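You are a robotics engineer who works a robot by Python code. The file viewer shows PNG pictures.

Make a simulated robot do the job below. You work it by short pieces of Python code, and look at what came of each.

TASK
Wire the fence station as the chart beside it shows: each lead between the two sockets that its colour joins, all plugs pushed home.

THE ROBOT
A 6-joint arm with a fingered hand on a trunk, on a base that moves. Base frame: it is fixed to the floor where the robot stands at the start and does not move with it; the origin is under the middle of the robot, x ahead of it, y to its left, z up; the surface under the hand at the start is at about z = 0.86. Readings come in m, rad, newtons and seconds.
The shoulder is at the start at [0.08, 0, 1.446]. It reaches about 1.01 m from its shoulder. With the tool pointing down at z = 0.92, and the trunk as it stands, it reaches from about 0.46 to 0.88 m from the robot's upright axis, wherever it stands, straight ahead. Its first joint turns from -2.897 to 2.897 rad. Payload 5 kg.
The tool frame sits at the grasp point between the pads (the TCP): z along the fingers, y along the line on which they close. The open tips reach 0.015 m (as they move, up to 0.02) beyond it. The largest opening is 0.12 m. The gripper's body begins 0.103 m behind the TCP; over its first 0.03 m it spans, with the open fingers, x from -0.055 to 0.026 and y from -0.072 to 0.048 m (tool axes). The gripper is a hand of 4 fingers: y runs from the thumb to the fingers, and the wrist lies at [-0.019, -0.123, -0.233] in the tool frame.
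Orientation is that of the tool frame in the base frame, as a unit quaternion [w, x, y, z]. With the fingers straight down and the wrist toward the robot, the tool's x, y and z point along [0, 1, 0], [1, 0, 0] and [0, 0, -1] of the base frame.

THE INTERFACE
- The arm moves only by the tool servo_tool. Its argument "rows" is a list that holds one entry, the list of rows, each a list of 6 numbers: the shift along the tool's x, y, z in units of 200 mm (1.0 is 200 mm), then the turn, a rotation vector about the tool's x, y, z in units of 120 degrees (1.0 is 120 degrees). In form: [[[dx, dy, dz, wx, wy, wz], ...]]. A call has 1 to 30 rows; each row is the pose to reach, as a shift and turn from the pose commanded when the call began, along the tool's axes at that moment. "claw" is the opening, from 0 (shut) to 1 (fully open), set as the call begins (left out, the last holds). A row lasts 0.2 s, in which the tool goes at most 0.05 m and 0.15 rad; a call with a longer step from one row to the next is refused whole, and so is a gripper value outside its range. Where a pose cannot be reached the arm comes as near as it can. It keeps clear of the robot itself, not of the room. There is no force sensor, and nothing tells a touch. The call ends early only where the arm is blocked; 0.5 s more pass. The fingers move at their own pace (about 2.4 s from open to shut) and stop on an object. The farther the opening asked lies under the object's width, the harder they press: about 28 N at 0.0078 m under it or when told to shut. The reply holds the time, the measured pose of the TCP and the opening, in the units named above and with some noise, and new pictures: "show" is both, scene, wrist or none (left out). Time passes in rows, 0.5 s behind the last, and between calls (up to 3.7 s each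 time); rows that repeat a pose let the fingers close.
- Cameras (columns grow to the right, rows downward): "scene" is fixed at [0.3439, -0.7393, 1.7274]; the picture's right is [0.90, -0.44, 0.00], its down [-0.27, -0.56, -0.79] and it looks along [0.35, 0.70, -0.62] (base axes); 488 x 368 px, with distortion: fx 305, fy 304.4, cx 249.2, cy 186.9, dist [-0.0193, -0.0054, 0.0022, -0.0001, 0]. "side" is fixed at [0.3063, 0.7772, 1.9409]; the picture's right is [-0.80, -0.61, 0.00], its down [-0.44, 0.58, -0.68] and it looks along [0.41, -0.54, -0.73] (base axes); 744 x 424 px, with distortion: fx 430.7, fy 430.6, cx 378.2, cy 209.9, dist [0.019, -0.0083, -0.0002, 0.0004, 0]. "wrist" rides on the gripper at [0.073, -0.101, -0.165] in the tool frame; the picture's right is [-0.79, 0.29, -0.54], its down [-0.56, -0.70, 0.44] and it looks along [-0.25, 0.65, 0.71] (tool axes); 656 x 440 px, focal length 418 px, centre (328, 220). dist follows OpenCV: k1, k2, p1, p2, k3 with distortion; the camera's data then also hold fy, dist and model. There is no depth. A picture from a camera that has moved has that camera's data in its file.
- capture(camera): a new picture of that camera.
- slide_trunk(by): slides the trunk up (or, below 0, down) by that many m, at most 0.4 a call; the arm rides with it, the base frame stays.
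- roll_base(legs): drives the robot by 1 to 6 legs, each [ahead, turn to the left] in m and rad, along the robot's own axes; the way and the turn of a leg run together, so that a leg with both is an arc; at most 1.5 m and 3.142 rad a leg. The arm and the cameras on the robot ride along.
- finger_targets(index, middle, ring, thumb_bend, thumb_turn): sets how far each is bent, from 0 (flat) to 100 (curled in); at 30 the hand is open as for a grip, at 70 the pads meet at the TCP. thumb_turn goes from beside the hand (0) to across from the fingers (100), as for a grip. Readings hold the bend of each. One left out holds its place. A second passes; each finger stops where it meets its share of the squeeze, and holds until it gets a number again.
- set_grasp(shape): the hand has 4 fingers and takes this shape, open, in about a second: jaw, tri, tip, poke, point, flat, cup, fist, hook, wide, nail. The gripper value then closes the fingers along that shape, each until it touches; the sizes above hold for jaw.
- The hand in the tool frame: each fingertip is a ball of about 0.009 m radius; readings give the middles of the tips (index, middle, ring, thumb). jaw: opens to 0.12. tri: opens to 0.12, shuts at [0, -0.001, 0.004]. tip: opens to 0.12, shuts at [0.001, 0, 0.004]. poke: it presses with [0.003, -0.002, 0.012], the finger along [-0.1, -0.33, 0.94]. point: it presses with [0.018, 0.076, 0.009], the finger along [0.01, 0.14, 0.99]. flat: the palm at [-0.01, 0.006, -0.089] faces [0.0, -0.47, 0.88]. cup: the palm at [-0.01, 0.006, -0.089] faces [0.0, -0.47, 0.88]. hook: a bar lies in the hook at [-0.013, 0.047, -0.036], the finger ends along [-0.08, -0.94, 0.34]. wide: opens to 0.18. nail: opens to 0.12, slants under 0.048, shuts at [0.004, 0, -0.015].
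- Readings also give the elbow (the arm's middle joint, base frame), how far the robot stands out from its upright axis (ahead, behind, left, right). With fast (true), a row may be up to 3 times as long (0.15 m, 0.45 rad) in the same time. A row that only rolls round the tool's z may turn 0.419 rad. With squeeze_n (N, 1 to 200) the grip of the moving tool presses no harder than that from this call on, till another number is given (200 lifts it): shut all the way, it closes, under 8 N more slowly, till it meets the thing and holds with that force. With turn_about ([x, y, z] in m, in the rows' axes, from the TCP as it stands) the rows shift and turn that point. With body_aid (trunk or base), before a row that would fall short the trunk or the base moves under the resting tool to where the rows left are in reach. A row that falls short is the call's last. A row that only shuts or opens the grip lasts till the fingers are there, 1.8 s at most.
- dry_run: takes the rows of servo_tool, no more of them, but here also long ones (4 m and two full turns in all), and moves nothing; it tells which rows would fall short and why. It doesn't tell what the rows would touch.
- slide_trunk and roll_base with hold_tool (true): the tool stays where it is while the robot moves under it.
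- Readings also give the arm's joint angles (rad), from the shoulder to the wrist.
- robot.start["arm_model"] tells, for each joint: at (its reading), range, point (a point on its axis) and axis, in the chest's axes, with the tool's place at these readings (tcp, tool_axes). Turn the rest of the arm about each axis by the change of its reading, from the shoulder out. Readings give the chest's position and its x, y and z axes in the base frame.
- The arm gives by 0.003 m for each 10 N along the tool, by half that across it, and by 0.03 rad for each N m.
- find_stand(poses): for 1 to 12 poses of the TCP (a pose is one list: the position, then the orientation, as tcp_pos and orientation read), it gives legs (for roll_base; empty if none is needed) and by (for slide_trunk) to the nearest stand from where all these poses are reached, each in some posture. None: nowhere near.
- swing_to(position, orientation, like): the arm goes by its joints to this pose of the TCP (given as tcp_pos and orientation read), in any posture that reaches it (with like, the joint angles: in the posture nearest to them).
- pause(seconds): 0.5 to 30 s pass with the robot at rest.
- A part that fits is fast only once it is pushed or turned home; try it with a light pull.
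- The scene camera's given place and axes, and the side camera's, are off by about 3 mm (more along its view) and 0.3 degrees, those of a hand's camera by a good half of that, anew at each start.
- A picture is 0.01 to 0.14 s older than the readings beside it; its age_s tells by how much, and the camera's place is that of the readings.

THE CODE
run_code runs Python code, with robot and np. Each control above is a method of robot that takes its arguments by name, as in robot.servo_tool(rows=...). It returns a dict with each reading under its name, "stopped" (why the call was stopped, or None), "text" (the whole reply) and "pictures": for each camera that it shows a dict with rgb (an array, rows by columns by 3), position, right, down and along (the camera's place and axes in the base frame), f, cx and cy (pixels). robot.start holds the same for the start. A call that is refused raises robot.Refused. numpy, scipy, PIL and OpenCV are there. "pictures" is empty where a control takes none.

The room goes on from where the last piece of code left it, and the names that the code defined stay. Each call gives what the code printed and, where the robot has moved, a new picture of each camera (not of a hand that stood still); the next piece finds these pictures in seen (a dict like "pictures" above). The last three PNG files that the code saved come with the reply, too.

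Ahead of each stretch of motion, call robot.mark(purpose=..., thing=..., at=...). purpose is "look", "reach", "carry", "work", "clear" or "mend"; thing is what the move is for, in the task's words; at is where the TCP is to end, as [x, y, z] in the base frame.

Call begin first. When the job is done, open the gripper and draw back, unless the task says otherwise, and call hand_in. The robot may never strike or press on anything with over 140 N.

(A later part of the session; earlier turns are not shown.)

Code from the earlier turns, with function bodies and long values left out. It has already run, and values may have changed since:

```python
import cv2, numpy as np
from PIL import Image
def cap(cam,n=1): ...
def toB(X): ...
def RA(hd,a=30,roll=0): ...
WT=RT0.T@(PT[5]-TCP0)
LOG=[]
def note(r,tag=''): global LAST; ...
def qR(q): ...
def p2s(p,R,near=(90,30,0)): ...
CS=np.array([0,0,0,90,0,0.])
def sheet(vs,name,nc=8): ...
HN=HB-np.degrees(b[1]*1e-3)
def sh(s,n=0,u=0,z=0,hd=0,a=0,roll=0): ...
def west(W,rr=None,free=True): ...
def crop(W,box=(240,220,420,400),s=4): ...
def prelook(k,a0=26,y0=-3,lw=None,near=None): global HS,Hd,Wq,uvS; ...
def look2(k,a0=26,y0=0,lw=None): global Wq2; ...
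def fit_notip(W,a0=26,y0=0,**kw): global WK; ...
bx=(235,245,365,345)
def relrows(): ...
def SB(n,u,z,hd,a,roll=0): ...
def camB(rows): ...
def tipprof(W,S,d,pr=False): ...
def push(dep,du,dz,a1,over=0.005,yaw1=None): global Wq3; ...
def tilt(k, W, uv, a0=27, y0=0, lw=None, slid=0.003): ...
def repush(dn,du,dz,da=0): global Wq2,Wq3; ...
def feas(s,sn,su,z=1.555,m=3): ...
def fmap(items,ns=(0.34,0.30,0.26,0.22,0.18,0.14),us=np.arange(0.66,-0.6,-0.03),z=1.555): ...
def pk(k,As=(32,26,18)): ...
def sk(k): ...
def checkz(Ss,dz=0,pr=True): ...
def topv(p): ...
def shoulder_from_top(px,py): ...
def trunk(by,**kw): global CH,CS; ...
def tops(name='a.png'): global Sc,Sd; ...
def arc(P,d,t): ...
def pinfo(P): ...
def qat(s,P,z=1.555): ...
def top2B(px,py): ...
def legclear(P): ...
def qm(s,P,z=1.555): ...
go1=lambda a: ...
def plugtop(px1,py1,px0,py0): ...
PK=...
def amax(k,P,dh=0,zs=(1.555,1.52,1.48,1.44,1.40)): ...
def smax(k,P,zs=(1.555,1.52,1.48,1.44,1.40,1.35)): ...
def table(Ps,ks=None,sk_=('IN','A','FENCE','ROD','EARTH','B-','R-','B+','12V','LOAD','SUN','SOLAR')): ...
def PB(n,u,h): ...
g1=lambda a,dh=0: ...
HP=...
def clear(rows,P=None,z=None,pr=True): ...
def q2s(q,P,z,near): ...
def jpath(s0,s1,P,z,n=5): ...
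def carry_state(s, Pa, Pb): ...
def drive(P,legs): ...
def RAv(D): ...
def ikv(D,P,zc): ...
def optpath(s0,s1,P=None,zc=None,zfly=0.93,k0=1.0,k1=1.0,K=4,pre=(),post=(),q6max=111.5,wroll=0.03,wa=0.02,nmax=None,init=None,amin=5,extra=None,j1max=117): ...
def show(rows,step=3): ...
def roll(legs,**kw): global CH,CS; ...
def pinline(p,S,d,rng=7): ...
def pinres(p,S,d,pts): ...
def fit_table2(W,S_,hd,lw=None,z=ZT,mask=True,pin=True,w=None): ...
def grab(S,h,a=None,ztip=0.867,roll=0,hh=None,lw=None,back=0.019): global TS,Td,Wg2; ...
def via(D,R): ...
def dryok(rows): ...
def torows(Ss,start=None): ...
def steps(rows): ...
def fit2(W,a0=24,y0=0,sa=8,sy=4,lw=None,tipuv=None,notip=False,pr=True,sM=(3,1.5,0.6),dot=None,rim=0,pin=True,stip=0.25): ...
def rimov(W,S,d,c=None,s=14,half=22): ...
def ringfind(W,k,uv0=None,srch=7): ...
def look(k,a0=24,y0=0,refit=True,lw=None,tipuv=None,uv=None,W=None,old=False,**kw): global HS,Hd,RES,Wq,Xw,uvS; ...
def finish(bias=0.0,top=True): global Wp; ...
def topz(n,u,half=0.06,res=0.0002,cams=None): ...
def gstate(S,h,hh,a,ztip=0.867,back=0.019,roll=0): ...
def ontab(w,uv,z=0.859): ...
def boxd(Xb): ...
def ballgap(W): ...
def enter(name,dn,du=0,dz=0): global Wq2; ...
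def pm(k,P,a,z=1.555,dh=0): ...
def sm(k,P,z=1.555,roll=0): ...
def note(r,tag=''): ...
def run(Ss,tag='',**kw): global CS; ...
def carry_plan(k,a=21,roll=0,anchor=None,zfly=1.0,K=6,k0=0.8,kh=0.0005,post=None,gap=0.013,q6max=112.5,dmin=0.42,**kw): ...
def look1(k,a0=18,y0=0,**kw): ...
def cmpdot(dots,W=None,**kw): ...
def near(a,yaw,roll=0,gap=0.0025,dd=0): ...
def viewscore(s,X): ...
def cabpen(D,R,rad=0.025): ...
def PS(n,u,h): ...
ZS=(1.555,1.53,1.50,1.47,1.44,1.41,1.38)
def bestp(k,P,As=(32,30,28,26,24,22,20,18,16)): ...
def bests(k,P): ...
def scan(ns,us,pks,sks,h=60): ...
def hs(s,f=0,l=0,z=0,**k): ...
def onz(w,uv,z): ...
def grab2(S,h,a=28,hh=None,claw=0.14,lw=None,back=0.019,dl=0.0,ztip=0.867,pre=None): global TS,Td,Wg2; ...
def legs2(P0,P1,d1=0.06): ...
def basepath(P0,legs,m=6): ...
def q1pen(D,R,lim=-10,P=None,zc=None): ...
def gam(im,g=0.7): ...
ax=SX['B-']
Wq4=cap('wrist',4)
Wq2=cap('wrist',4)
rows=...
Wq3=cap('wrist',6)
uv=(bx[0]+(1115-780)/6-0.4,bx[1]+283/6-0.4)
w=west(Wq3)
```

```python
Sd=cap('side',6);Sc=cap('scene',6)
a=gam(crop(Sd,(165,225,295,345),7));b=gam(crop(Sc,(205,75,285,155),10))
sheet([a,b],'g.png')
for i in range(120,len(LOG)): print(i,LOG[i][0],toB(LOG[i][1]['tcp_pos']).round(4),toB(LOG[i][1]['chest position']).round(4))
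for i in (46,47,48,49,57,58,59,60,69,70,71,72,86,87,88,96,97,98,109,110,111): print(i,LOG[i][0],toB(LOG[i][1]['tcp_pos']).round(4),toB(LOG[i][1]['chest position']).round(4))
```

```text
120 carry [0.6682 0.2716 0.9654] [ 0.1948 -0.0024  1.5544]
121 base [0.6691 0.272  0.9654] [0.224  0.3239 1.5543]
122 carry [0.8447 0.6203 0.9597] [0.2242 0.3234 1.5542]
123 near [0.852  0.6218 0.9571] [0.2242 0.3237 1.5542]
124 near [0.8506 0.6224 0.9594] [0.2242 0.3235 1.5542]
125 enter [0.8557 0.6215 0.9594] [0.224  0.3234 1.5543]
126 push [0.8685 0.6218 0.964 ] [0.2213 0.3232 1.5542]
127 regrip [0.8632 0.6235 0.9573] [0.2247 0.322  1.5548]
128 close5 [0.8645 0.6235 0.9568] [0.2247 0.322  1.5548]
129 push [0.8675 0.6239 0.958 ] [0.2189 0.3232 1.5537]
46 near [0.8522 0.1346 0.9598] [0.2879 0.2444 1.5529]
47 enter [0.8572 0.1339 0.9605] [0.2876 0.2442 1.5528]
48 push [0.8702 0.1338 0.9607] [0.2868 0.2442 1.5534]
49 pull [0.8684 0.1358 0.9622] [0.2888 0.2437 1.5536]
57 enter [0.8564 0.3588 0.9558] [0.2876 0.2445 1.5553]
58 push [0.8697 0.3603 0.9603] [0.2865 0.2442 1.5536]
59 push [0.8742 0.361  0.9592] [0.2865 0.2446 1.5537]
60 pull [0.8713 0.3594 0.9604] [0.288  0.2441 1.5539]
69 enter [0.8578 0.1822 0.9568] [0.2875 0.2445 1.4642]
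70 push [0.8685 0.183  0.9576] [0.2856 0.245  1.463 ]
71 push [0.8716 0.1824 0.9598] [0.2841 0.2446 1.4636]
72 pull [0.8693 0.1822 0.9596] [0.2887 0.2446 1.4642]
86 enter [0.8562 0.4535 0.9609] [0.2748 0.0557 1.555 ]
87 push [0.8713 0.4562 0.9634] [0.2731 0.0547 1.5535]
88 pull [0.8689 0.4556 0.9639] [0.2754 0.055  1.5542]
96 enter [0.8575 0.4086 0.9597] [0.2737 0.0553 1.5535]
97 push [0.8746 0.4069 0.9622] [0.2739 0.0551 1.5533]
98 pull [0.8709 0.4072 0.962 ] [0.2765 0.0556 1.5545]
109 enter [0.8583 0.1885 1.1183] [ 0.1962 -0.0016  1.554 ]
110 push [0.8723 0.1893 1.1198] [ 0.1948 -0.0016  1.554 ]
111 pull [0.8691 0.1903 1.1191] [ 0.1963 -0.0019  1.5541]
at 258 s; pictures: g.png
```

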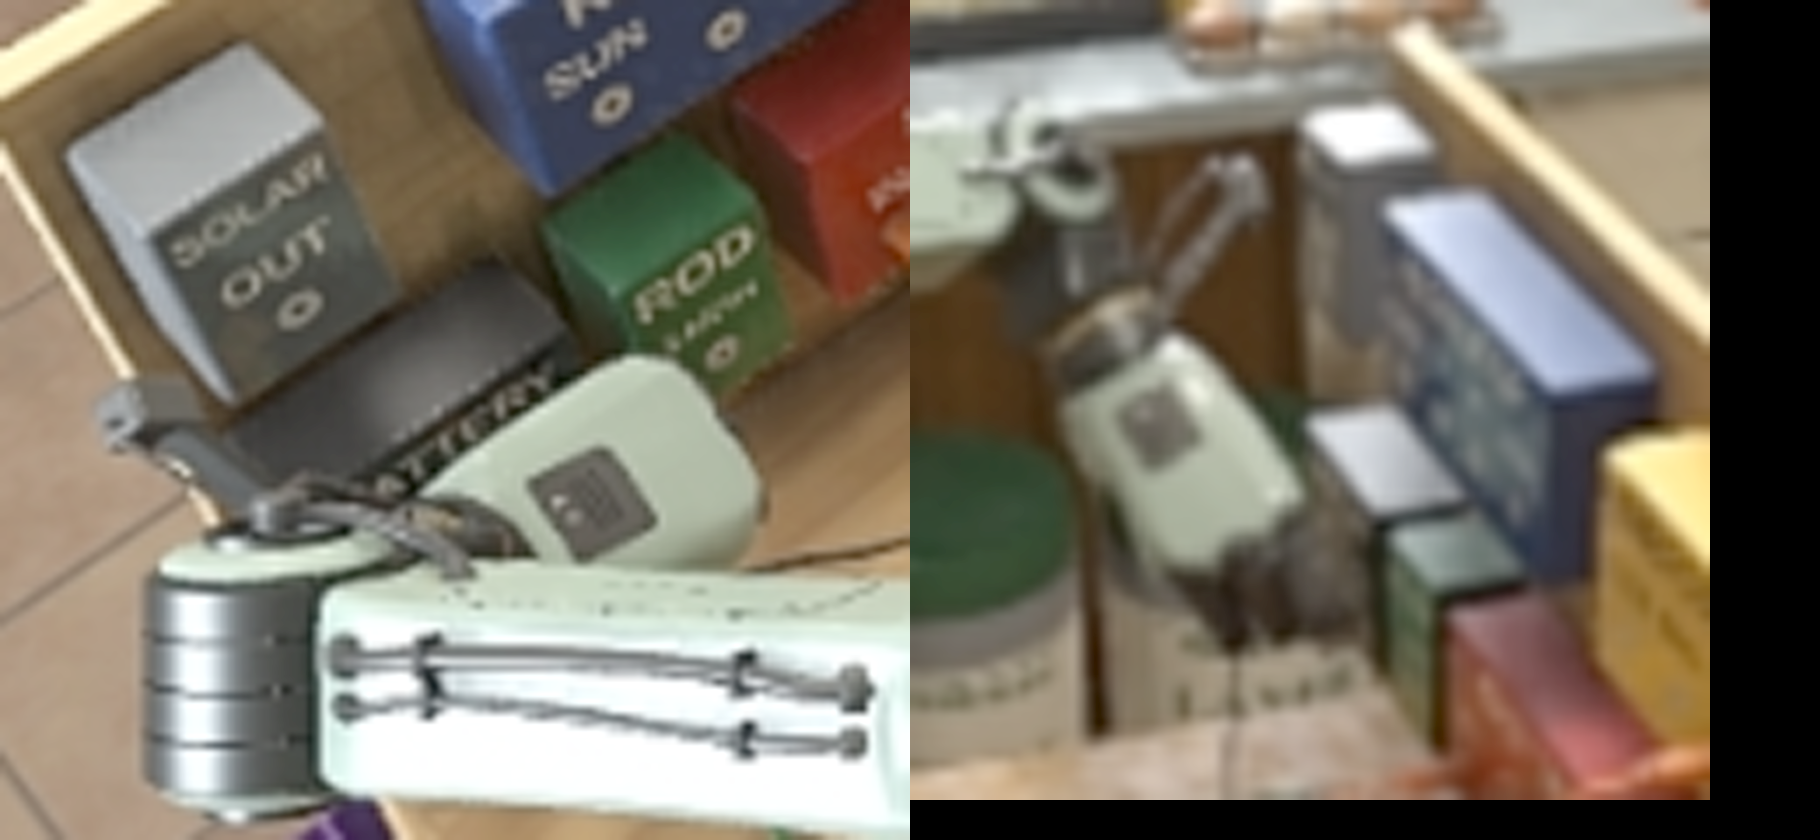

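```python
repush(0.004,0.0011,0.0015,da=0.7)
sheet([gam(crop(Wq2,bx,6)),gam(crop(Wq3,bx,6))],'q.png')
```

```text
cam n max 0.874 at [0.8743 0.7196 1.1425]
push t 258.7 stop None tcpB [0.8723 0.624  0.9584] open 0.0056 q [ 47.  43.   0.  33. -43. -82. 145.] chest [0.2187 0.3231 1.5537]
   errB mm [-7.5 -1.7 -0.8] deg [ 0.02 -0.05 -0.21] tips [[4.8, 10.5, -14.5], [-0.1, -12.8, -16.5]]
at 259 s; pictures: scene, wrist, side, q.png
```

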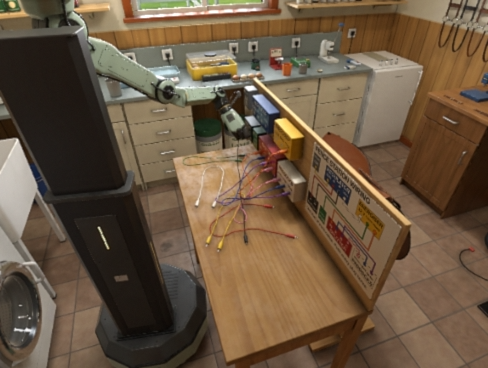

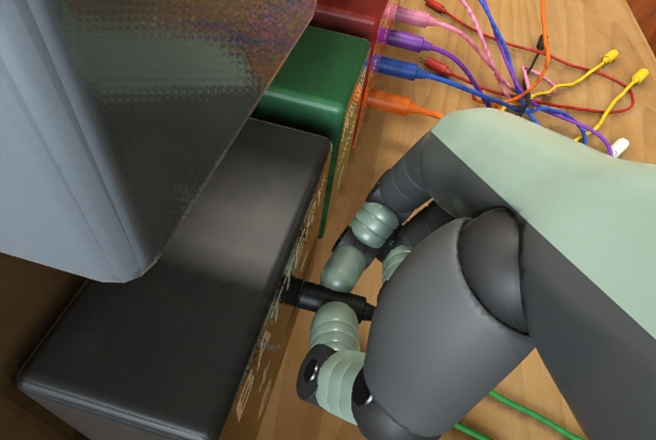

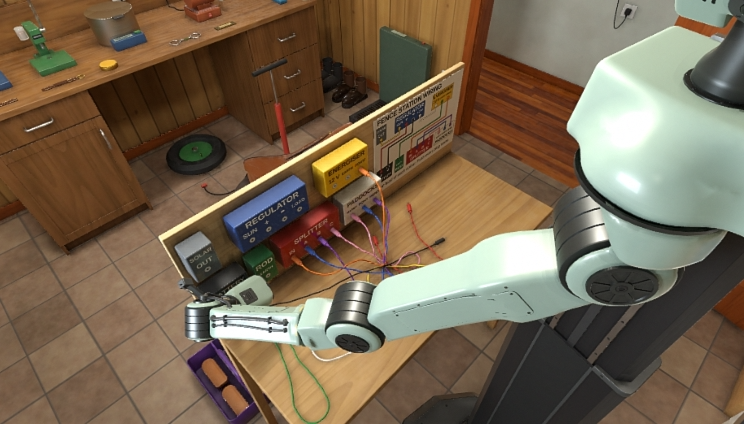

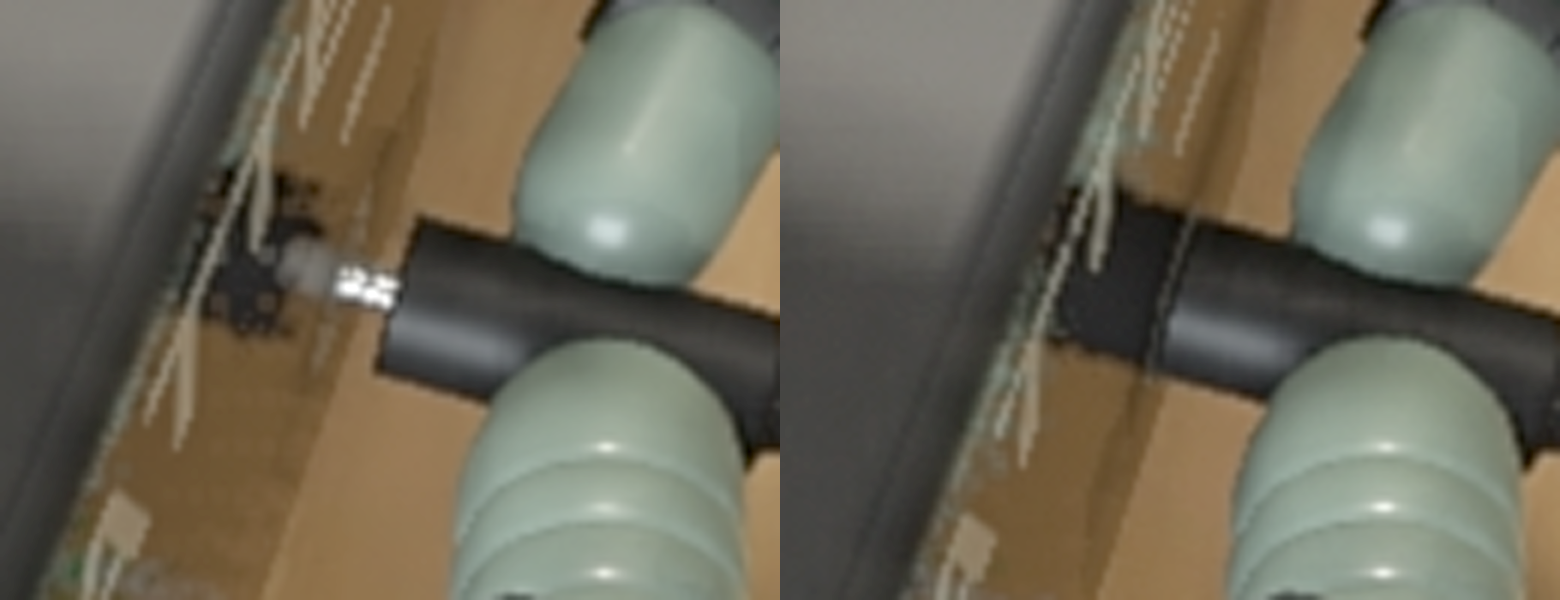

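```python
finish(0.0008)
```

```text
pull t 259.9 stop None tcpB [0.8678 0.6243 0.9592] open 0.0058 q [ 47.  40.   0.  38. -43. -84. 143.] chest [0.2247 0.3227 1.5538]
   errB mm [ 0.8 -1.4  0. ] deg [ 0.22 -0.16 -0.05] tips [[4.8, 10.5, -14.5], [5.0, -14.2, -16.4]]
at 260 s; pictures: scene, wrist, side, q.png, a.png
```

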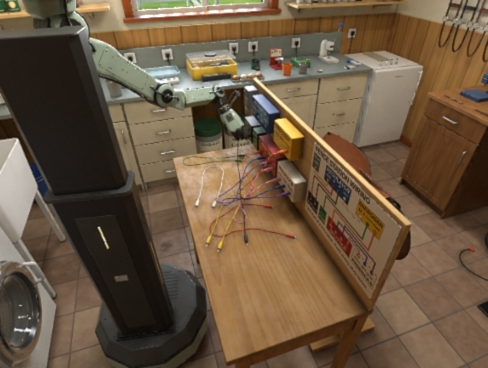

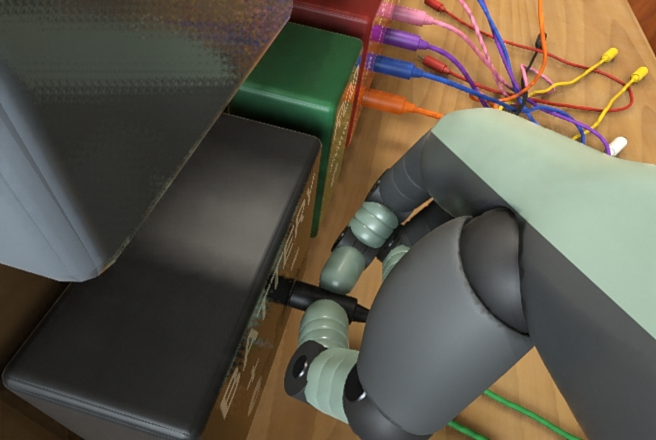

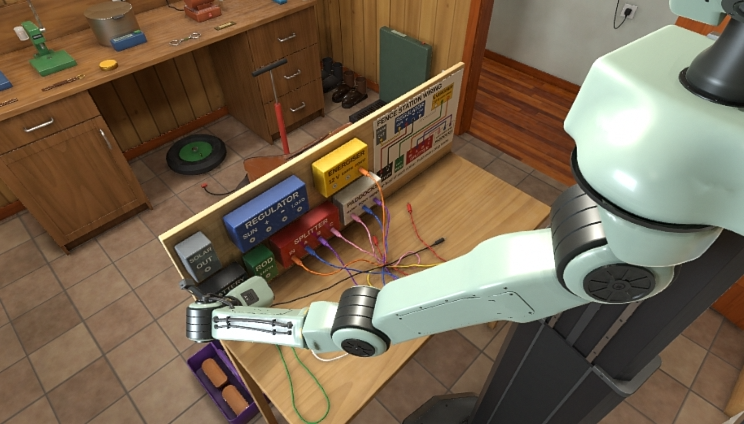

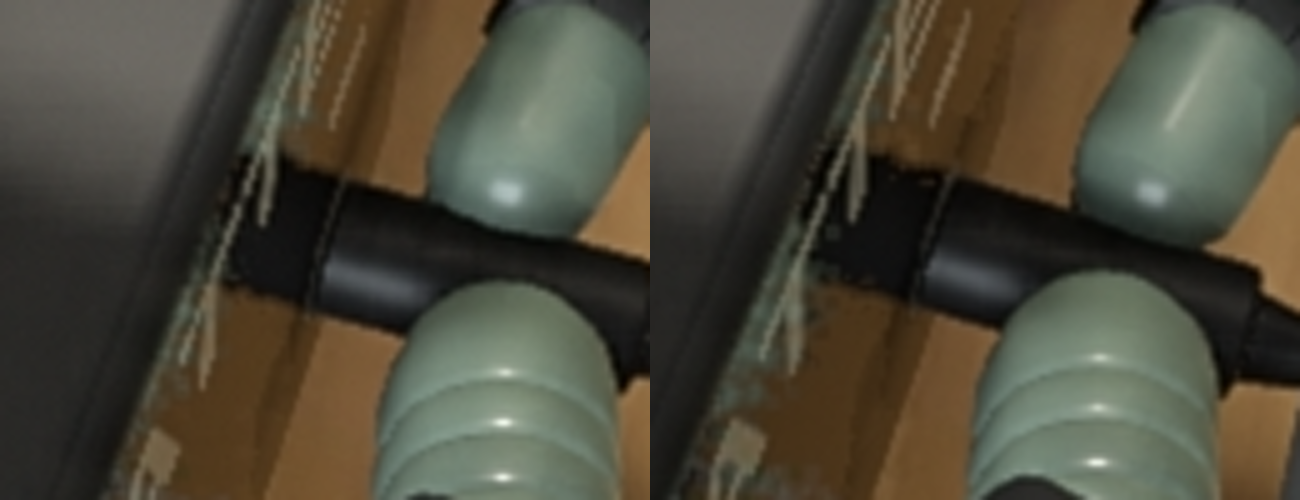

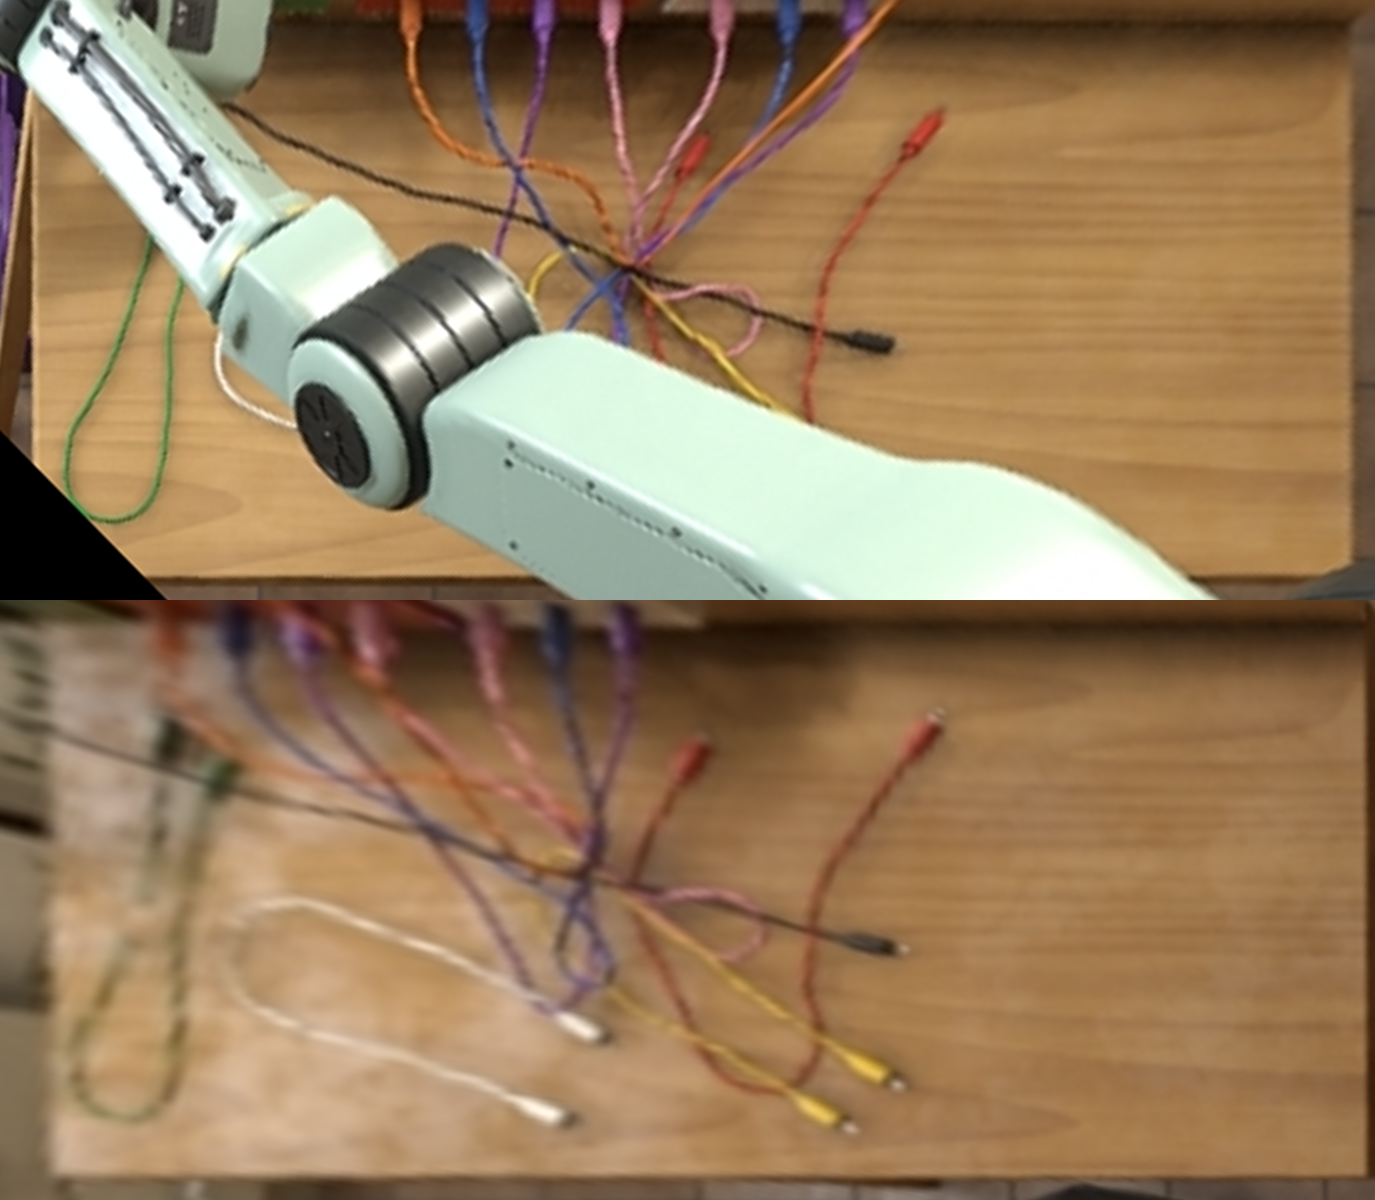

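```python
Wx=cap('wrist',8);Sd=cap('side',8);Sc=cap('scene',8)
Image.fromarray(gam(crop(Wx,(400,0,656,165),6),0.8)).save('b.png')
Image.fromarray(gam(crop(Sd,(330,195,470,295),11),0.8)).save('c.png')
Image.fromarray(gam(crop(Sc,(200,170,300,260),13),0.8)).save('g.png')
```

```text
at 260 s; pictures: b.png, c.png, g.png
```

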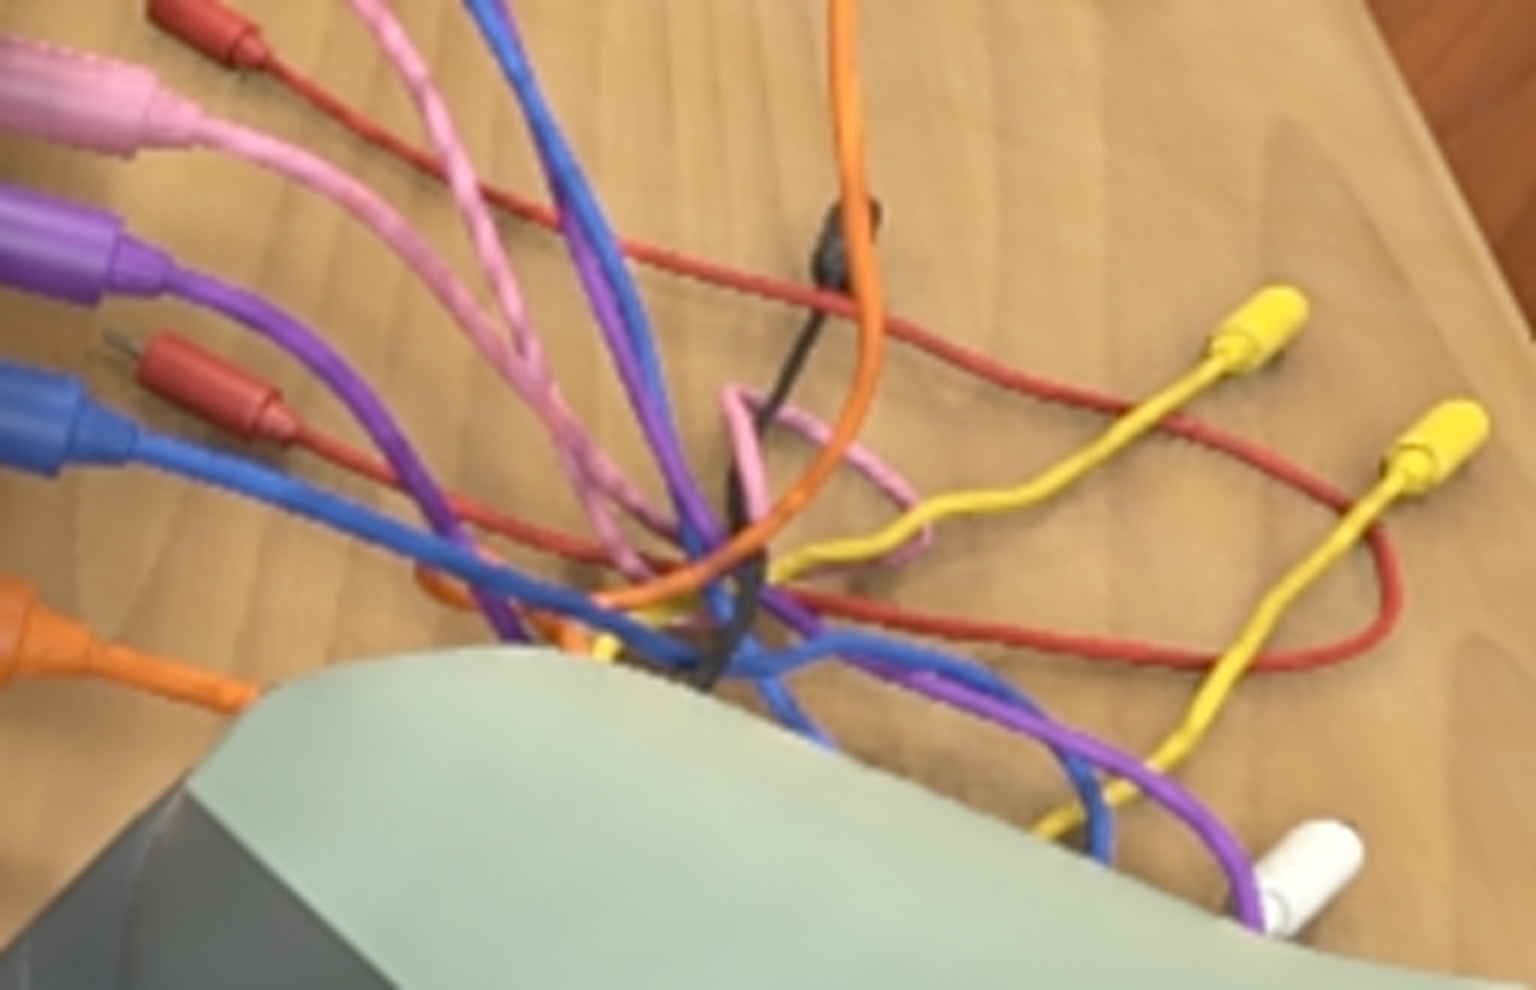

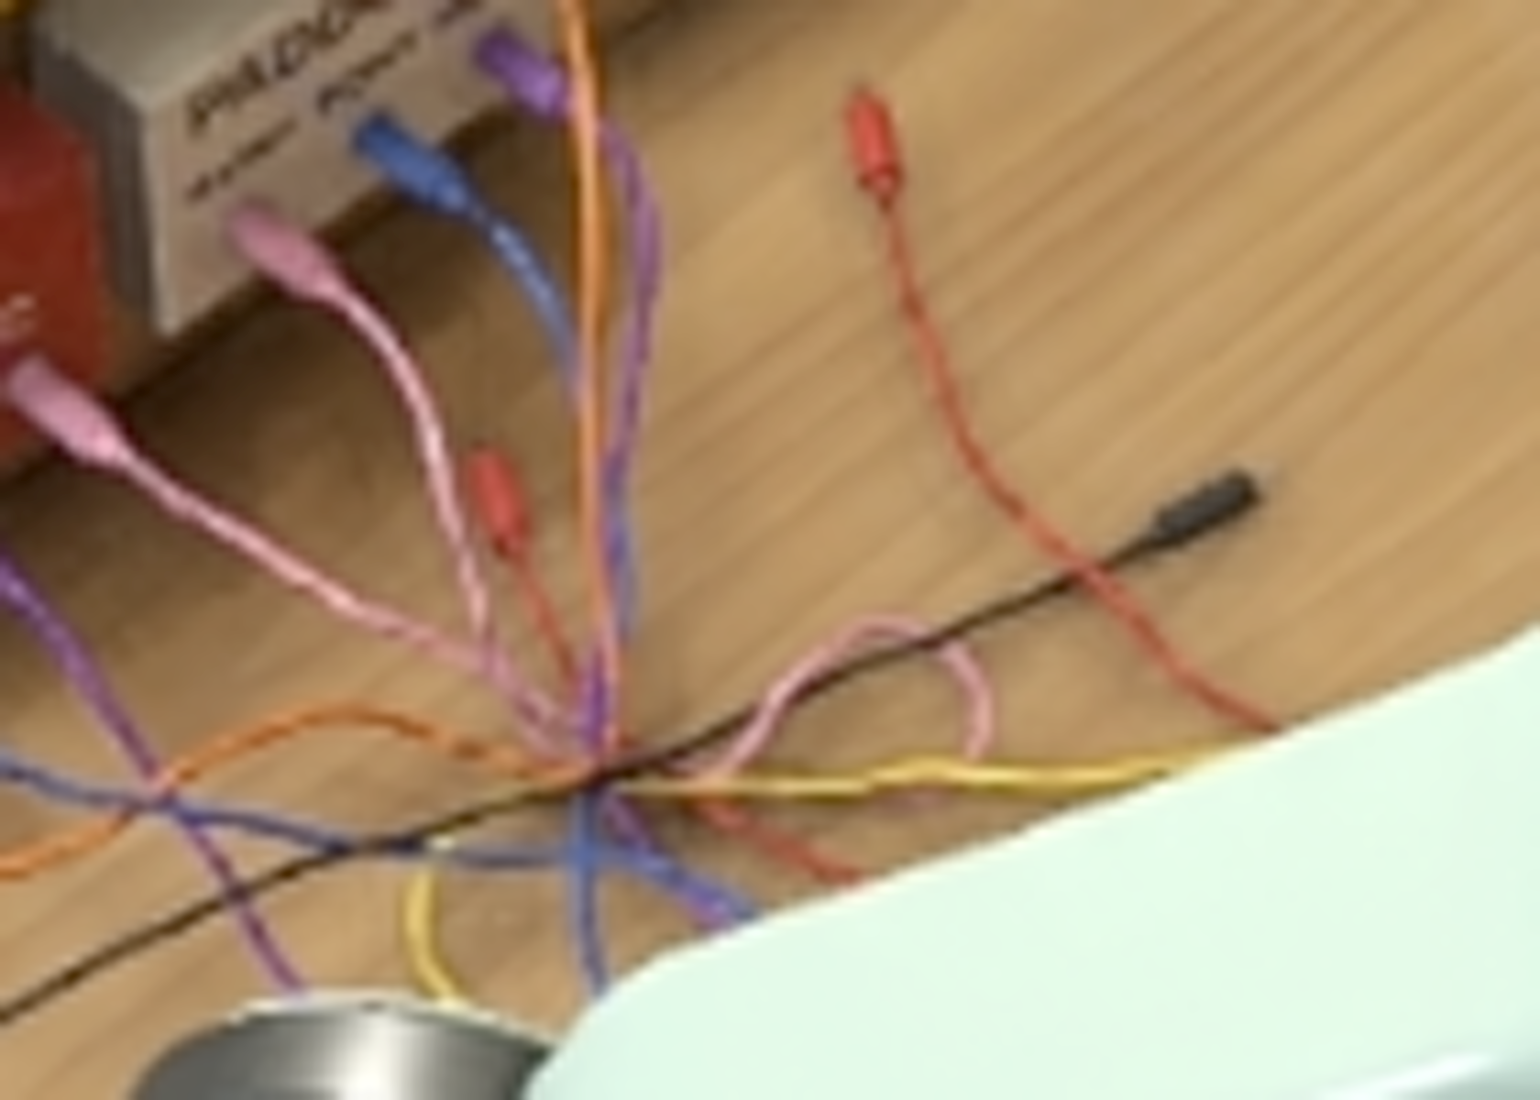

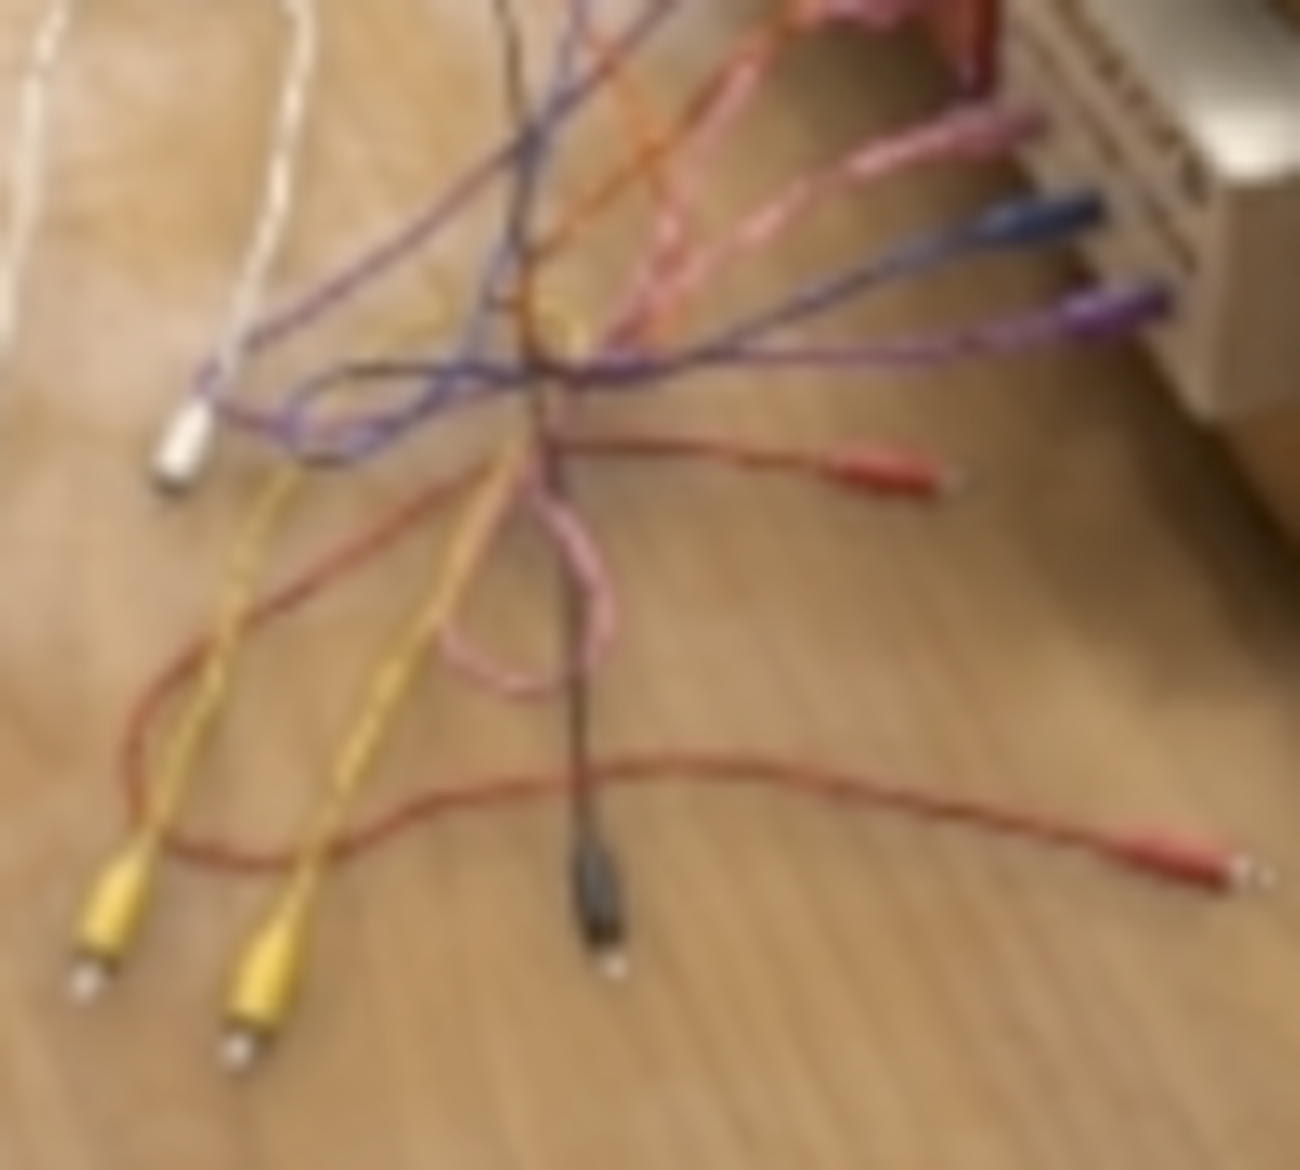

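```python
Pn=np.array(LAST['robot x, y, heading'])
def setpk(k,px):
    PK[k]=plugtop(*px);print(k,toB(PK[k][0]).round(3),round(PK[k][1]-HN))
setpk('bk2',(893,346,850,338));setpk('ye2',(888,1078-600,848,1058-600));setpk('ye1',(838,1121-600,803,1100-600));setpk('wh1',(598,1032-600,562,1014-600));setpk('wh2',(565,1117-600,520,1102-600));setpk('rd1',(704,137,685,172));setpk('rd2',(940,113,912,150))
def best(k,P,As=(32,30,28,26,24,22,20,18),dhs=(0,-6,6,-12,12)):
    for a in As:
        for dh in dhs:
            for z in ZS:
                if pm(k,P,a,z,dh)>2: return '%d/%d/%+d'%(a,round((1.555-z)*100),dh)
    return '-'
ks=['wh1','wh2','ye1','ye2','bk2','gr1','gr2','rd2']
print(' '*16+' '.join('%-10s'%k for k in ks))
for d in (0.14,0.1,0.05,0,-0.05,-0.1,-0.15,-0.2,-0.25,-0.3,-0.35,-0.4):
    P_=arc(Pn,d,0);s=toB([P_[0]+0.08*np.cos(P_[2]),P_[1]+0.08*np.sin(P_[2]),0])
    print('%+.2f %.3f %.3f'%(d,s[0],s[1]),' '.join('%-10s'%best(k,P_) for k in ks),' '.join('%s:%s'%(k,bests(k,P_)) for k in('12V','LOAD','EARTH','R-','SUN','SOLAR')),'leg %.2f'%legclear(P_))
```

```text
bk2 [0.674 0.038 0.866] 260
ye2 [0.569 0.042 0.866] 244
ye1 [0.534 0.081 0.866] 239
wh1 [0.605 0.273 0.866] 244
wh2 [0.538 0.302 0.866] 252
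rd1 [0.84  0.187 0.866] -28
rd2 [0.857 0.    0.866] -37
                wh1        wh2        ye1        ye2        bk2        gr1        gr2        rd2       
+0.14 0.261 0.540 32/0/+6    -          32/8/+12   32/15/+6   32/18/+6   32/0/+0    32/0/+0    32/15/+0   12V:3/0 LOAD:3/0 EARTH:3/0 R-:3/0 SUN:3/0 SOLAR:3/0 leg 0.34
+0.10 0.255 0.500 32/0/+6    -          26/5/+12   32/8/+12   32/18/+0   32/0/+0    32/2/+0    32/15/+0   12V:3/0 LOAD:3/0 EARTH:3/0 R-:3/0 SUN:3/0 SOLAR:2/0 leg 0.37
+0.05 0.246 0.451 32/0/+6    -          20/2/-12   30/8/+12   32/15/+6   32/5/+0    32/5/+0    32/12/+0   12V:3/0 LOAD:3/0 EARTH:3/0 R-:3/0 SUN:3/0 SOLAR:2/0r8 leg 0.41
+0.00 0.238 0.402 32/0/+6    -          32/0/+0    30/5/-6    32/12/+12  32/8/+0    32/8/+0    32/8/+0    12V:3/0 LOAD:3/0 EARTH:3/0 R-:3/0 SUN:3/0 SOLAR:3/0 leg 0.45
-0.05 0.230 0.352 30/0/+6    -          32/0/+0    30/2/+0    28/8/+12   32/15/+0   32/15/+0   32/8/+0    12V:3/0 LOAD:3/0 EARTH:3/0 R-:3/0 SUN:3/0 SOLAR:3/0 leg 0.50
-0.10 0.221 0.303 28/0/+12   -          -          32/0/+12   18/5/+12   32/18/+6   32/18/+6   32/8/+0    12V:3/0 LOAD:3/0 EARTH:3/0 R-:3/0 SUN:3/0 SOLAR:3/0r8 leg 0.54
-0.15 0.213 0.254 24/0/+12   -          -          32/0/+6    -          -          -          32/8/+0    12V:3/0 LOAD:3/0 EARTH:3/0 R-:3/0 SUN:3/0 SOLAR:- leg 0.55
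-0.20 0.205 0.204 22/2/-6    32/0/-12   -          32/0/+6    -          -          -          32/8/+0    12V:3/0 LOAD:3/0 EARTH:3/0 R-:3/0 SUN:3/0r8 SOLAR:- leg 0.52
-0.25 0.196 0.155 18/2/-6    26/0/+0    -          30/0/+6    -          -          -          32/12/+0   12V:3/0 LOAD:3/0 EARTH:3/0 R-:3/0 SUN:- SOLAR:- leg 0.49
-0.30 0.188 0.106 18/5/-6    24/2/+0    -          30/0/+12   -          -          -          32/12/+0   12V:3/0 LOAD:3/0r4 EARTH:3/0 R-:3/5r8 SUN:- SOLAR:- leg 0.46
-0.35 0.180 0.056 18/8/-12   22/5/-6    30/0/-6    26/0/+12   -          -          -          32/15/+0   12V:3/0 LOAD:3/8r8 EARTH:3/0 R-:- SUN:- SOLAR:- leg 0.43
-0.40 0.171 0.007 -          20/8/-12   26/0/+0    20/0/+6    -          -          -          32/18/+0   12V:3/0r4 LOAD:- EARTH:3/0 R-:- SUN:- SOLAR:- leg 0.41
at 260 s; pictures: none, as the robot has not moved
```

```python
for k in ['wh1','wh2','ye1','ye2','bk2']:
    for a in (32,28,24,20):
        for dh in (-12,0,12):
            g=gstate(PK[k][0],PK[k][1],PK[k][1]+dh,a)
            print(k,a,dh,[ (qm(g,Pn,z)[1].round()[[0,1,3,4,5,6]].tolist() if qm(g,Pn,z)[1] is not None else None) for z in(1.555,1.47)],toB(g[:3]+RA(*g[3:])@WT).round(3))
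```

```text
wh1 32 -12 [None, [89.0, 29.0, 52.0, -5.0, -128.0, -140.0]] [0.792 0.32  1.04 ]
wh1 32 0 [None, [85.0, 26.0, 57.0, -13.0, -129.0, -151.0]] [0.782 0.356 1.04 ]
wh1 32 12 [[82.0, 30.0, 34.0, -17.0, -109.0, -155.0], [82.0, 23.0, 62.0, -20.0, -128.0, -162.0]] [0.764 0.39  1.04 ]
wh1 28 -12 [None, [90.0, 27.0, 56.0, -3.0, -129.0, -142.0]] [0.784 0.31  1.049]
wh1 28 0 [[86.0, 33.0, 30.0, -8.0, -108.0, -149.0], [86.0, 25.0, 60.0, -10.0, -129.0, -153.0]] [0.776 0.345 1.049]
wh1 28 12 [[83.0, 28.0, 40.0, -15.0, -111.0, -158.0], [83.0, 22.0, 65.0, -18.0, -129.0, -164.0]] [0.761 0.378 1.049]
wh1 24 -12 [[91.0, 34.0, 31.0, -0.0, -108.0, -144.0], [91.0, 26.0, 60.0, -0.0, -129.0, -144.0]] [0.776 0.3   1.057]
wh1 24 0 [[88.0, 30.0, 38.0, -7.0, -110.0, -152.0], [88.0, 24.0, 63.0, -8.0, -130.0, -155.0]] [0.771 0.334 1.057]
wh1 24 12 [[84.0, 26.0, 44.0, -13.0, -112.0, -162.0], [84.0, 21.0, 67.0, -16.0, -129.0, -167.0]] [0.758 0.365 1.057]
wh1 20 -12 [[92.0, 30.0, 38.0, 2.0, -110.0, -147.0], [92.0, 24.0, 63.0, 2.0, -129.0, -146.0]] [0.768 0.289 1.064]
wh1 20 0 [[89.0, 28.0, 43.0, -5.0, -112.0, -155.0], [89.0, 23.0, 66.0, -6.0, -130.0, -157.0]] [0.765 0.321 1.064]
wh1 20 12 [[86.0, 25.0, 48.0, -11.0, -113.0, -165.0], [86.0, 21.0, 70.0, -13.0, -130.0, -169.0]] [0.755 0.352 1.064]
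wh2 32 -12 [[84.0, 19.0, 53.0, -7.0, -119.0, -142.0], [84.0, 15.0, 74.0, -8.0, -136.0, -145.0]] [0.716 0.375 1.04 ]
wh2 32 0 [[79.0, 16.0, 57.0, -13.0, -119.0, -151.0], [79.0, 12.0, 78.0, -16.0, -135.0, -156.0]] [0.701 0.41  1.04 ]
wh2 32 12 [[75.0, 12.0, 63.0, -20.0, -118.0, -160.0], [75.0, 9.0, 82.0, -24.0, -133.0, -167.0]] [0.679 0.44  1.04 ]
wh2 28 -12 [[85.0, 17.0, 57.0, -5.0, -119.0, -145.0], [85.0, 14.0, 77.0, -6.0, -136.0, -147.0]] [0.71  0.364 1.049]
wh2 28 0 [[81.0, 15.0, 61.0, -11.0, -119.0, -154.0], [81.0, 11.0, 80.0, -14.0, -135.0, -158.0]] [0.697 0.398 1.049]
wh2 28 12 [[77.0, 11.0, 66.0, -18.0, -119.0, -163.0], [77.0, 9.0, 84.0, -21.0, -133.0, -170.0]] [0.678 0.428 1.049]
wh2 24 -12 [[86.0, 16.0, 61.0, -3.0, -120.0, -148.0], [86.0, 13.0, 80.0, -4.0, -135.0, -149.0]] [0.704 0.353 1.057]
wh2 24 0 [[82.0, 13.0, 64.0, -9.0, -120.0, -157.0], [82.0, 11.0, 82.0, -12.0, -135.0, -160.0]] [0.693 0.386 1.057]
wh2 24 12 [[79.0, 11.0, 68.0, -16.0, -119.0, -166.0], [79.0, 8.0, 86.0, -19.0, -134.0, -172.0]] [0.676 0.415 1.057]
wh2 20 -12 [[88.0, 14.0, 64.0, -1.0, -120.0, -150.0], [88.0, 12.0, 82.0, -1.0, -135.0, -151.0]] [0.697 0.341 1.064]
wh2 20 0 [[84.0, 12.0, 67.0, -7.0, -120.0, -160.0], [84.0, 10.0, 84.0, -9.0, -135.0, -162.0]] [0.689 0.373 1.064]
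wh2 20 12 [[80.0, 10.0, 70.0, -14.0, -119.0, -169.0], [80.0, 8.0, 87.0, -16.0, -134.0, -174.0]] [0.675 0.402 1.064]
ye1 32 -12 [None, [111.0, 30.0, 50.0, -20.0, -123.0, -161.0]] [0.724 0.113 1.04 ]
ye1 32 0 [[108.0, 36.0, 24.0, -23.0, -101.0, -161.0], [108.0, 25.0, 58.0, -27.0, -123.0, -172.0]] [0.717 0.151 1.04 ]
ye1 32 12 [[105.0, 26.0, 42.0, -30.0, -105.0, -173.0], [105.0, 20.0, 66.0, -34.0, -121.0, 176.0]] [0.702 0.185 1.04 ]
ye1 28 -12 [None, [112.0, 29.0, 53.0, -18.0, -124.0, -164.0]] [0.716 0.104 1.049]
ye1 28 0 [[109.0, 33.0, 31.0, -21.0, -104.0, -166.0], [109.0, 25.0, 61.0, -25.0, -124.0, -175.0]] [0.711 0.14  1.049]
ye1 28 12 [[107.0, 25.0, 45.0, -28.0, -106.0, -177.0], [107.0, 20.0, 68.0, -32.0, -121.0, 174.0]] [0.698 0.174 1.049]
ye1 24 -12 [[114.0, 40.0, 18.0, -13.0, -100.0, -159.0], [114.0, 28.0, 56.0, -15.0, -125.0, -166.0]] [0.707 0.095 1.057]
ye1 24 0 [[111.0, 31.0, 36.0, -19.0, -106.0, -170.0], [111.0, 24.0, 62.0, -23.0, -124.0, -178.0]] [0.704 0.129 1.057]
ye1 24 12 [[108.0, 25.0, 47.0, -26.0, -107.0, 180.0], [108.0, 20.0, 69.0, -29.0, -122.0, 171.0]] [0.694 0.161 1.057]
ye1 20 -12 [[115.0, 36.0, 28.0, -11.0, -104.0, -164.0], [115.0, 27.0, 59.0, -13.0, -126.0, -169.0]] [0.698 0.085 1.064]
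ye1 20 0 [[112.0, 30.0, 39.0, -17.0, -107.0, -173.0], [112.0, 24.0, 64.0, -20.0, -125.0, 180.0]] [0.697 0.117 1.064]
ye1 20 12 [[110.0, 24.0, 49.0, -23.0, -107.0, 176.0], [110.0, 20.0, 70.0, -27.0, -123.0, 168.0]] [0.689 0.149 1.064]
ye2 32 -12 [None, [111.0, 41.0, 29.0, -22.0, -113.0, -162.0]] [0.756 0.089 1.04 ]
ye2 32 0 [None, [109.0, 33.0, 45.0, -29.0, -116.0, -175.0]] [0.746 0.126 1.04 ]
ye2 32 12 [None, [107.0, 26.0, 56.0, -36.0, -114.0, 174.0]] [0.728 0.159 1.04 ]
ye2 28 -12 [None, [113.0, 39.0, 35.0, -20.0, -115.0, -166.0]] [0.748 0.08  1.049]
ye2 28 0 [None, [110.0, 32.0, 47.0, -27.0, -117.0, -178.0]] [0.74  0.115 1.049]
ye2 28 12 [[108.0, 37.0, 23.0, -30.0, -95.0, -176.0], [108.0, 26.0, 58.0, -34.0, -115.0, 171.0]] [0.725 0.147 1.049]
ye2 24 -12 [None, [114.0, 38.0, 39.0, -18.0, -116.0, -169.0]] [0.74  0.07  1.057]
ye2 24 0 [None, [111.0, 32.0, 49.0, -25.0, -117.0, 179.0]] [0.735 0.103 1.057]
ye2 24 12 [[109.0, 35.0, 28.0, -28.0, -97.0, 179.0], [109.0, 27.0, 59.0, -31.0, -116.0, 168.0]] [0.722 0.135 1.057]
ye2 20 -12 [None, [115.0, 37.0, 42.0, -15.0, -118.0, -172.0]] [0.732 0.059 1.064]
ye2 20 0 [None, [113.0, 32.0, 51.0, -22.0, -118.0, 177.0]] [0.729 0.091 1.064]
ye2 20 12 [[111.0, 35.0, 30.0, -25.0, -98.0, 175.0], [111.0, 27.0, 59.0, -29.0, -117.0, 165.0]] [0.719 0.122 1.064]
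bk2 32 -12 [None, None] [0.841 0.135 1.04 ]
bk2 32 0 [None, None] [0.821 0.167 1.04 ]
bk2 32 12 [None, [101.0, 37.0, 37.0, -39.0, -102.0, 171.0]] [0.795 0.195 1.04 ]
bk2 28 -12 [None, None] [0.836 0.124 1.049]
bk2 28 0 [None, None] [0.819 0.155 1.049]
bk2 28 12 [None, [102.0, 38.0, 38.0, -36.0, -103.0, 167.0]] [0.795 0.182 1.049]
bk2 24 -12 [None, None] [0.831 0.112 1.057]
bk2 24 0 [None, None] [0.816 0.142 1.057]
bk2 24 12 [None, [103.0, 38.0, 38.0, -34.0, -104.0, 164.0]] [0.795 0.169 1.057]
bk2 20 -12 [None, None] [0.826 0.099 1.064]
bk2 20 0 [None, None] [0.814 0.129 1.064]
bk2 20 12 [None, [104.0, 39.0, 38.0, -31.0, -104.0, 161.0]] [0.796 0.156 1.064]
at 260 s; pictures: none, as the robot has not moved
```

```python
for a in (30,26,22):
    for dh in (-8,0,8):
        print(a,dh,[qm(gstate(PK['wh2'][0],PK['wh2'][1],PK['wh2'][1]+dh,a,roll=ro),Pn,1.555)[1].round(1)[5] for ro in(-4,0,3,5,7,9)],
          [round(qm(sh(gstate(PK['wh2'][0],PK['wh2'][1],PK['wh2'][1]+dh,a,roll=ro),z=0.017),Pn,1.555)[1][5],1) for ro in(5,7,9)])
print(HP*1e3)
for i,x in enumerate(LOG):
    if x[0]=='down': print(i,'z %.4f'%x[1]['tcp_pos'][2],p2s(np.array(x[1]['tcp_pos']),qR(x[1]['orientation']),CS[3:])[4:].round(1),np.round(np.array(x[1]['fingertips'])[[0,3]]*1e3,1).tolist())
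```

```text
30 -8 [np.float64(-119.6), np.float64(-119.3), np.float64(-118.7), np.float64(-118.2), np.float64(-117.6), np.float64(-116.9)] [np.float64(-121.5), np.float64(-120.8), np.float64(-120.1)]
30 0 [np.float64(-119.9), np.float64(-119.3), np.float64(-118.5), np.float64(-117.9), np.float64(-117.2), np.float64(-116.4)] [np.float64(-121.1), np.float64(-120.3), np.float64(-119.5)]
30 8 [np.float64(-119.8), np.float64(-118.9), np.float64(-118.0), np.float64(-117.2), np.float64(-116.4), np.float64(-115.6)] [np.float64(-120.3), np.float64(-119.5), np.float64(-118.5)]
26 -8 [np.float64(-120.3), np.float64(-119.7), np.float64(-118.9), np.float64(-118.3), np.float64(-117.6), np.float64(-116.8)] [np.float64(-121.5), np.float64(-120.7), np.float64(-119.9)]
26 0 [np.float64(-120.5), np.float64(-119.6), np.float64(-118.7), np.float64(-118.0), np.float64(-117.2), np.float64(-116.4)] [np.float64(-121.2), np.float64(-120.3), np.float64(-119.4)]
26 8 [np.float64(-120.3), np.float64(-119.2), np.float64(-118.2), np.float64(-117.4), np.float64(-116.5), np.float64(-115.5)] [np.float64(-120.4), np.float64(-119.5), np.float64(-118.5)]
22 -8 [np.float64(-120.7), np.float64(-119.9), np.float64(-119.0), np.float64(-118.3), np.float64(-117.5), np.float64(-116.6)] [np.float64(-121.5), np.float64(-120.6), np.float64(-119.7)]
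22 0 [np.float64(-120.9), np.float64(-119.9), np.float64(-118.9), np.float64(-118.1), np.float64(-117.2), np.float64(-116.3)] [np.float64(-121.2), np.float64(-120.3), np.float64(-119.3)]
22 8 [np.float64(-120.7), np.float64(-119.5), np.float64(-118.4), np.float64(-117.5), np.float64(-116.6), np.float64(-115.5)] [np.float64(-120.5), np.float64(-119.5), np.float64(-118.5)]
[[ -60.  -75. -155.]
 [ -60.  -75.  -70.]
 [ -60.   60. -155.]
 [ -60.   60.  -70.]
 [  29.  -75. -155.]
 [  29.  -75.  -70.]
 [  29.   60. -155.]
 [  29.   60.  -70.]
 [   4.   25.  -13.]
 [   4.  -30.  -16.]
 [  13.    0.  -15.]
 [   4.    0.   -4.]]
8 z 0.8763 [30.   0.3] [[1.2, 22.2, 4.4], [0.2, -24.1, 2.6]]
13 z 0.8590 [25.   0.4] [[4.3, 21.6, -14.9], [3.7, -22.2, -16.9]]
33 z 0.8549 [27.9 -0.1] [[4.4, 18.9, -15.1], [3.2, -19.2, -16.6]]
43 z 0.8545 [32.1 -0.3] [[4.4, 19.4, -14.9], [4.0, -20.0, -17.5]]
52 z 0.8545 [30.1 -0.3] [[3.9, 19.3, -15.2], [3.6, -19.0, -16.9]]
64 z 0.8550 [32.1 -0. ] [[4.6, 18.8, -15.1], [2.7, -20.3, -17.2]]
78 z 0.8550 [27.9  0.2] [[4.5, 19.3, -14.6], [3.7, -19.1, -16.7]]
91 z 0.8572 [34.5 -0.2] [[4.1, 19.7, -15.5], [3.1, -21.1, -16.5]]
103 z 0.8543 [27.   0.1] [[3.1, 17.5, -14.9], [2.3, -17.8, -16.8]]
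115 z 0.8606 [28.1  1.5] [[3.8, 19.0, -14.0], [6.3, -16.9, -18.5]]
118 z 0.8549 [28.2 -0. ] [[3.2, 17.6, -15.2], [3.4, -17.8, -17.1]]
at 260 s; pictures: none, as the robot has not moved
```

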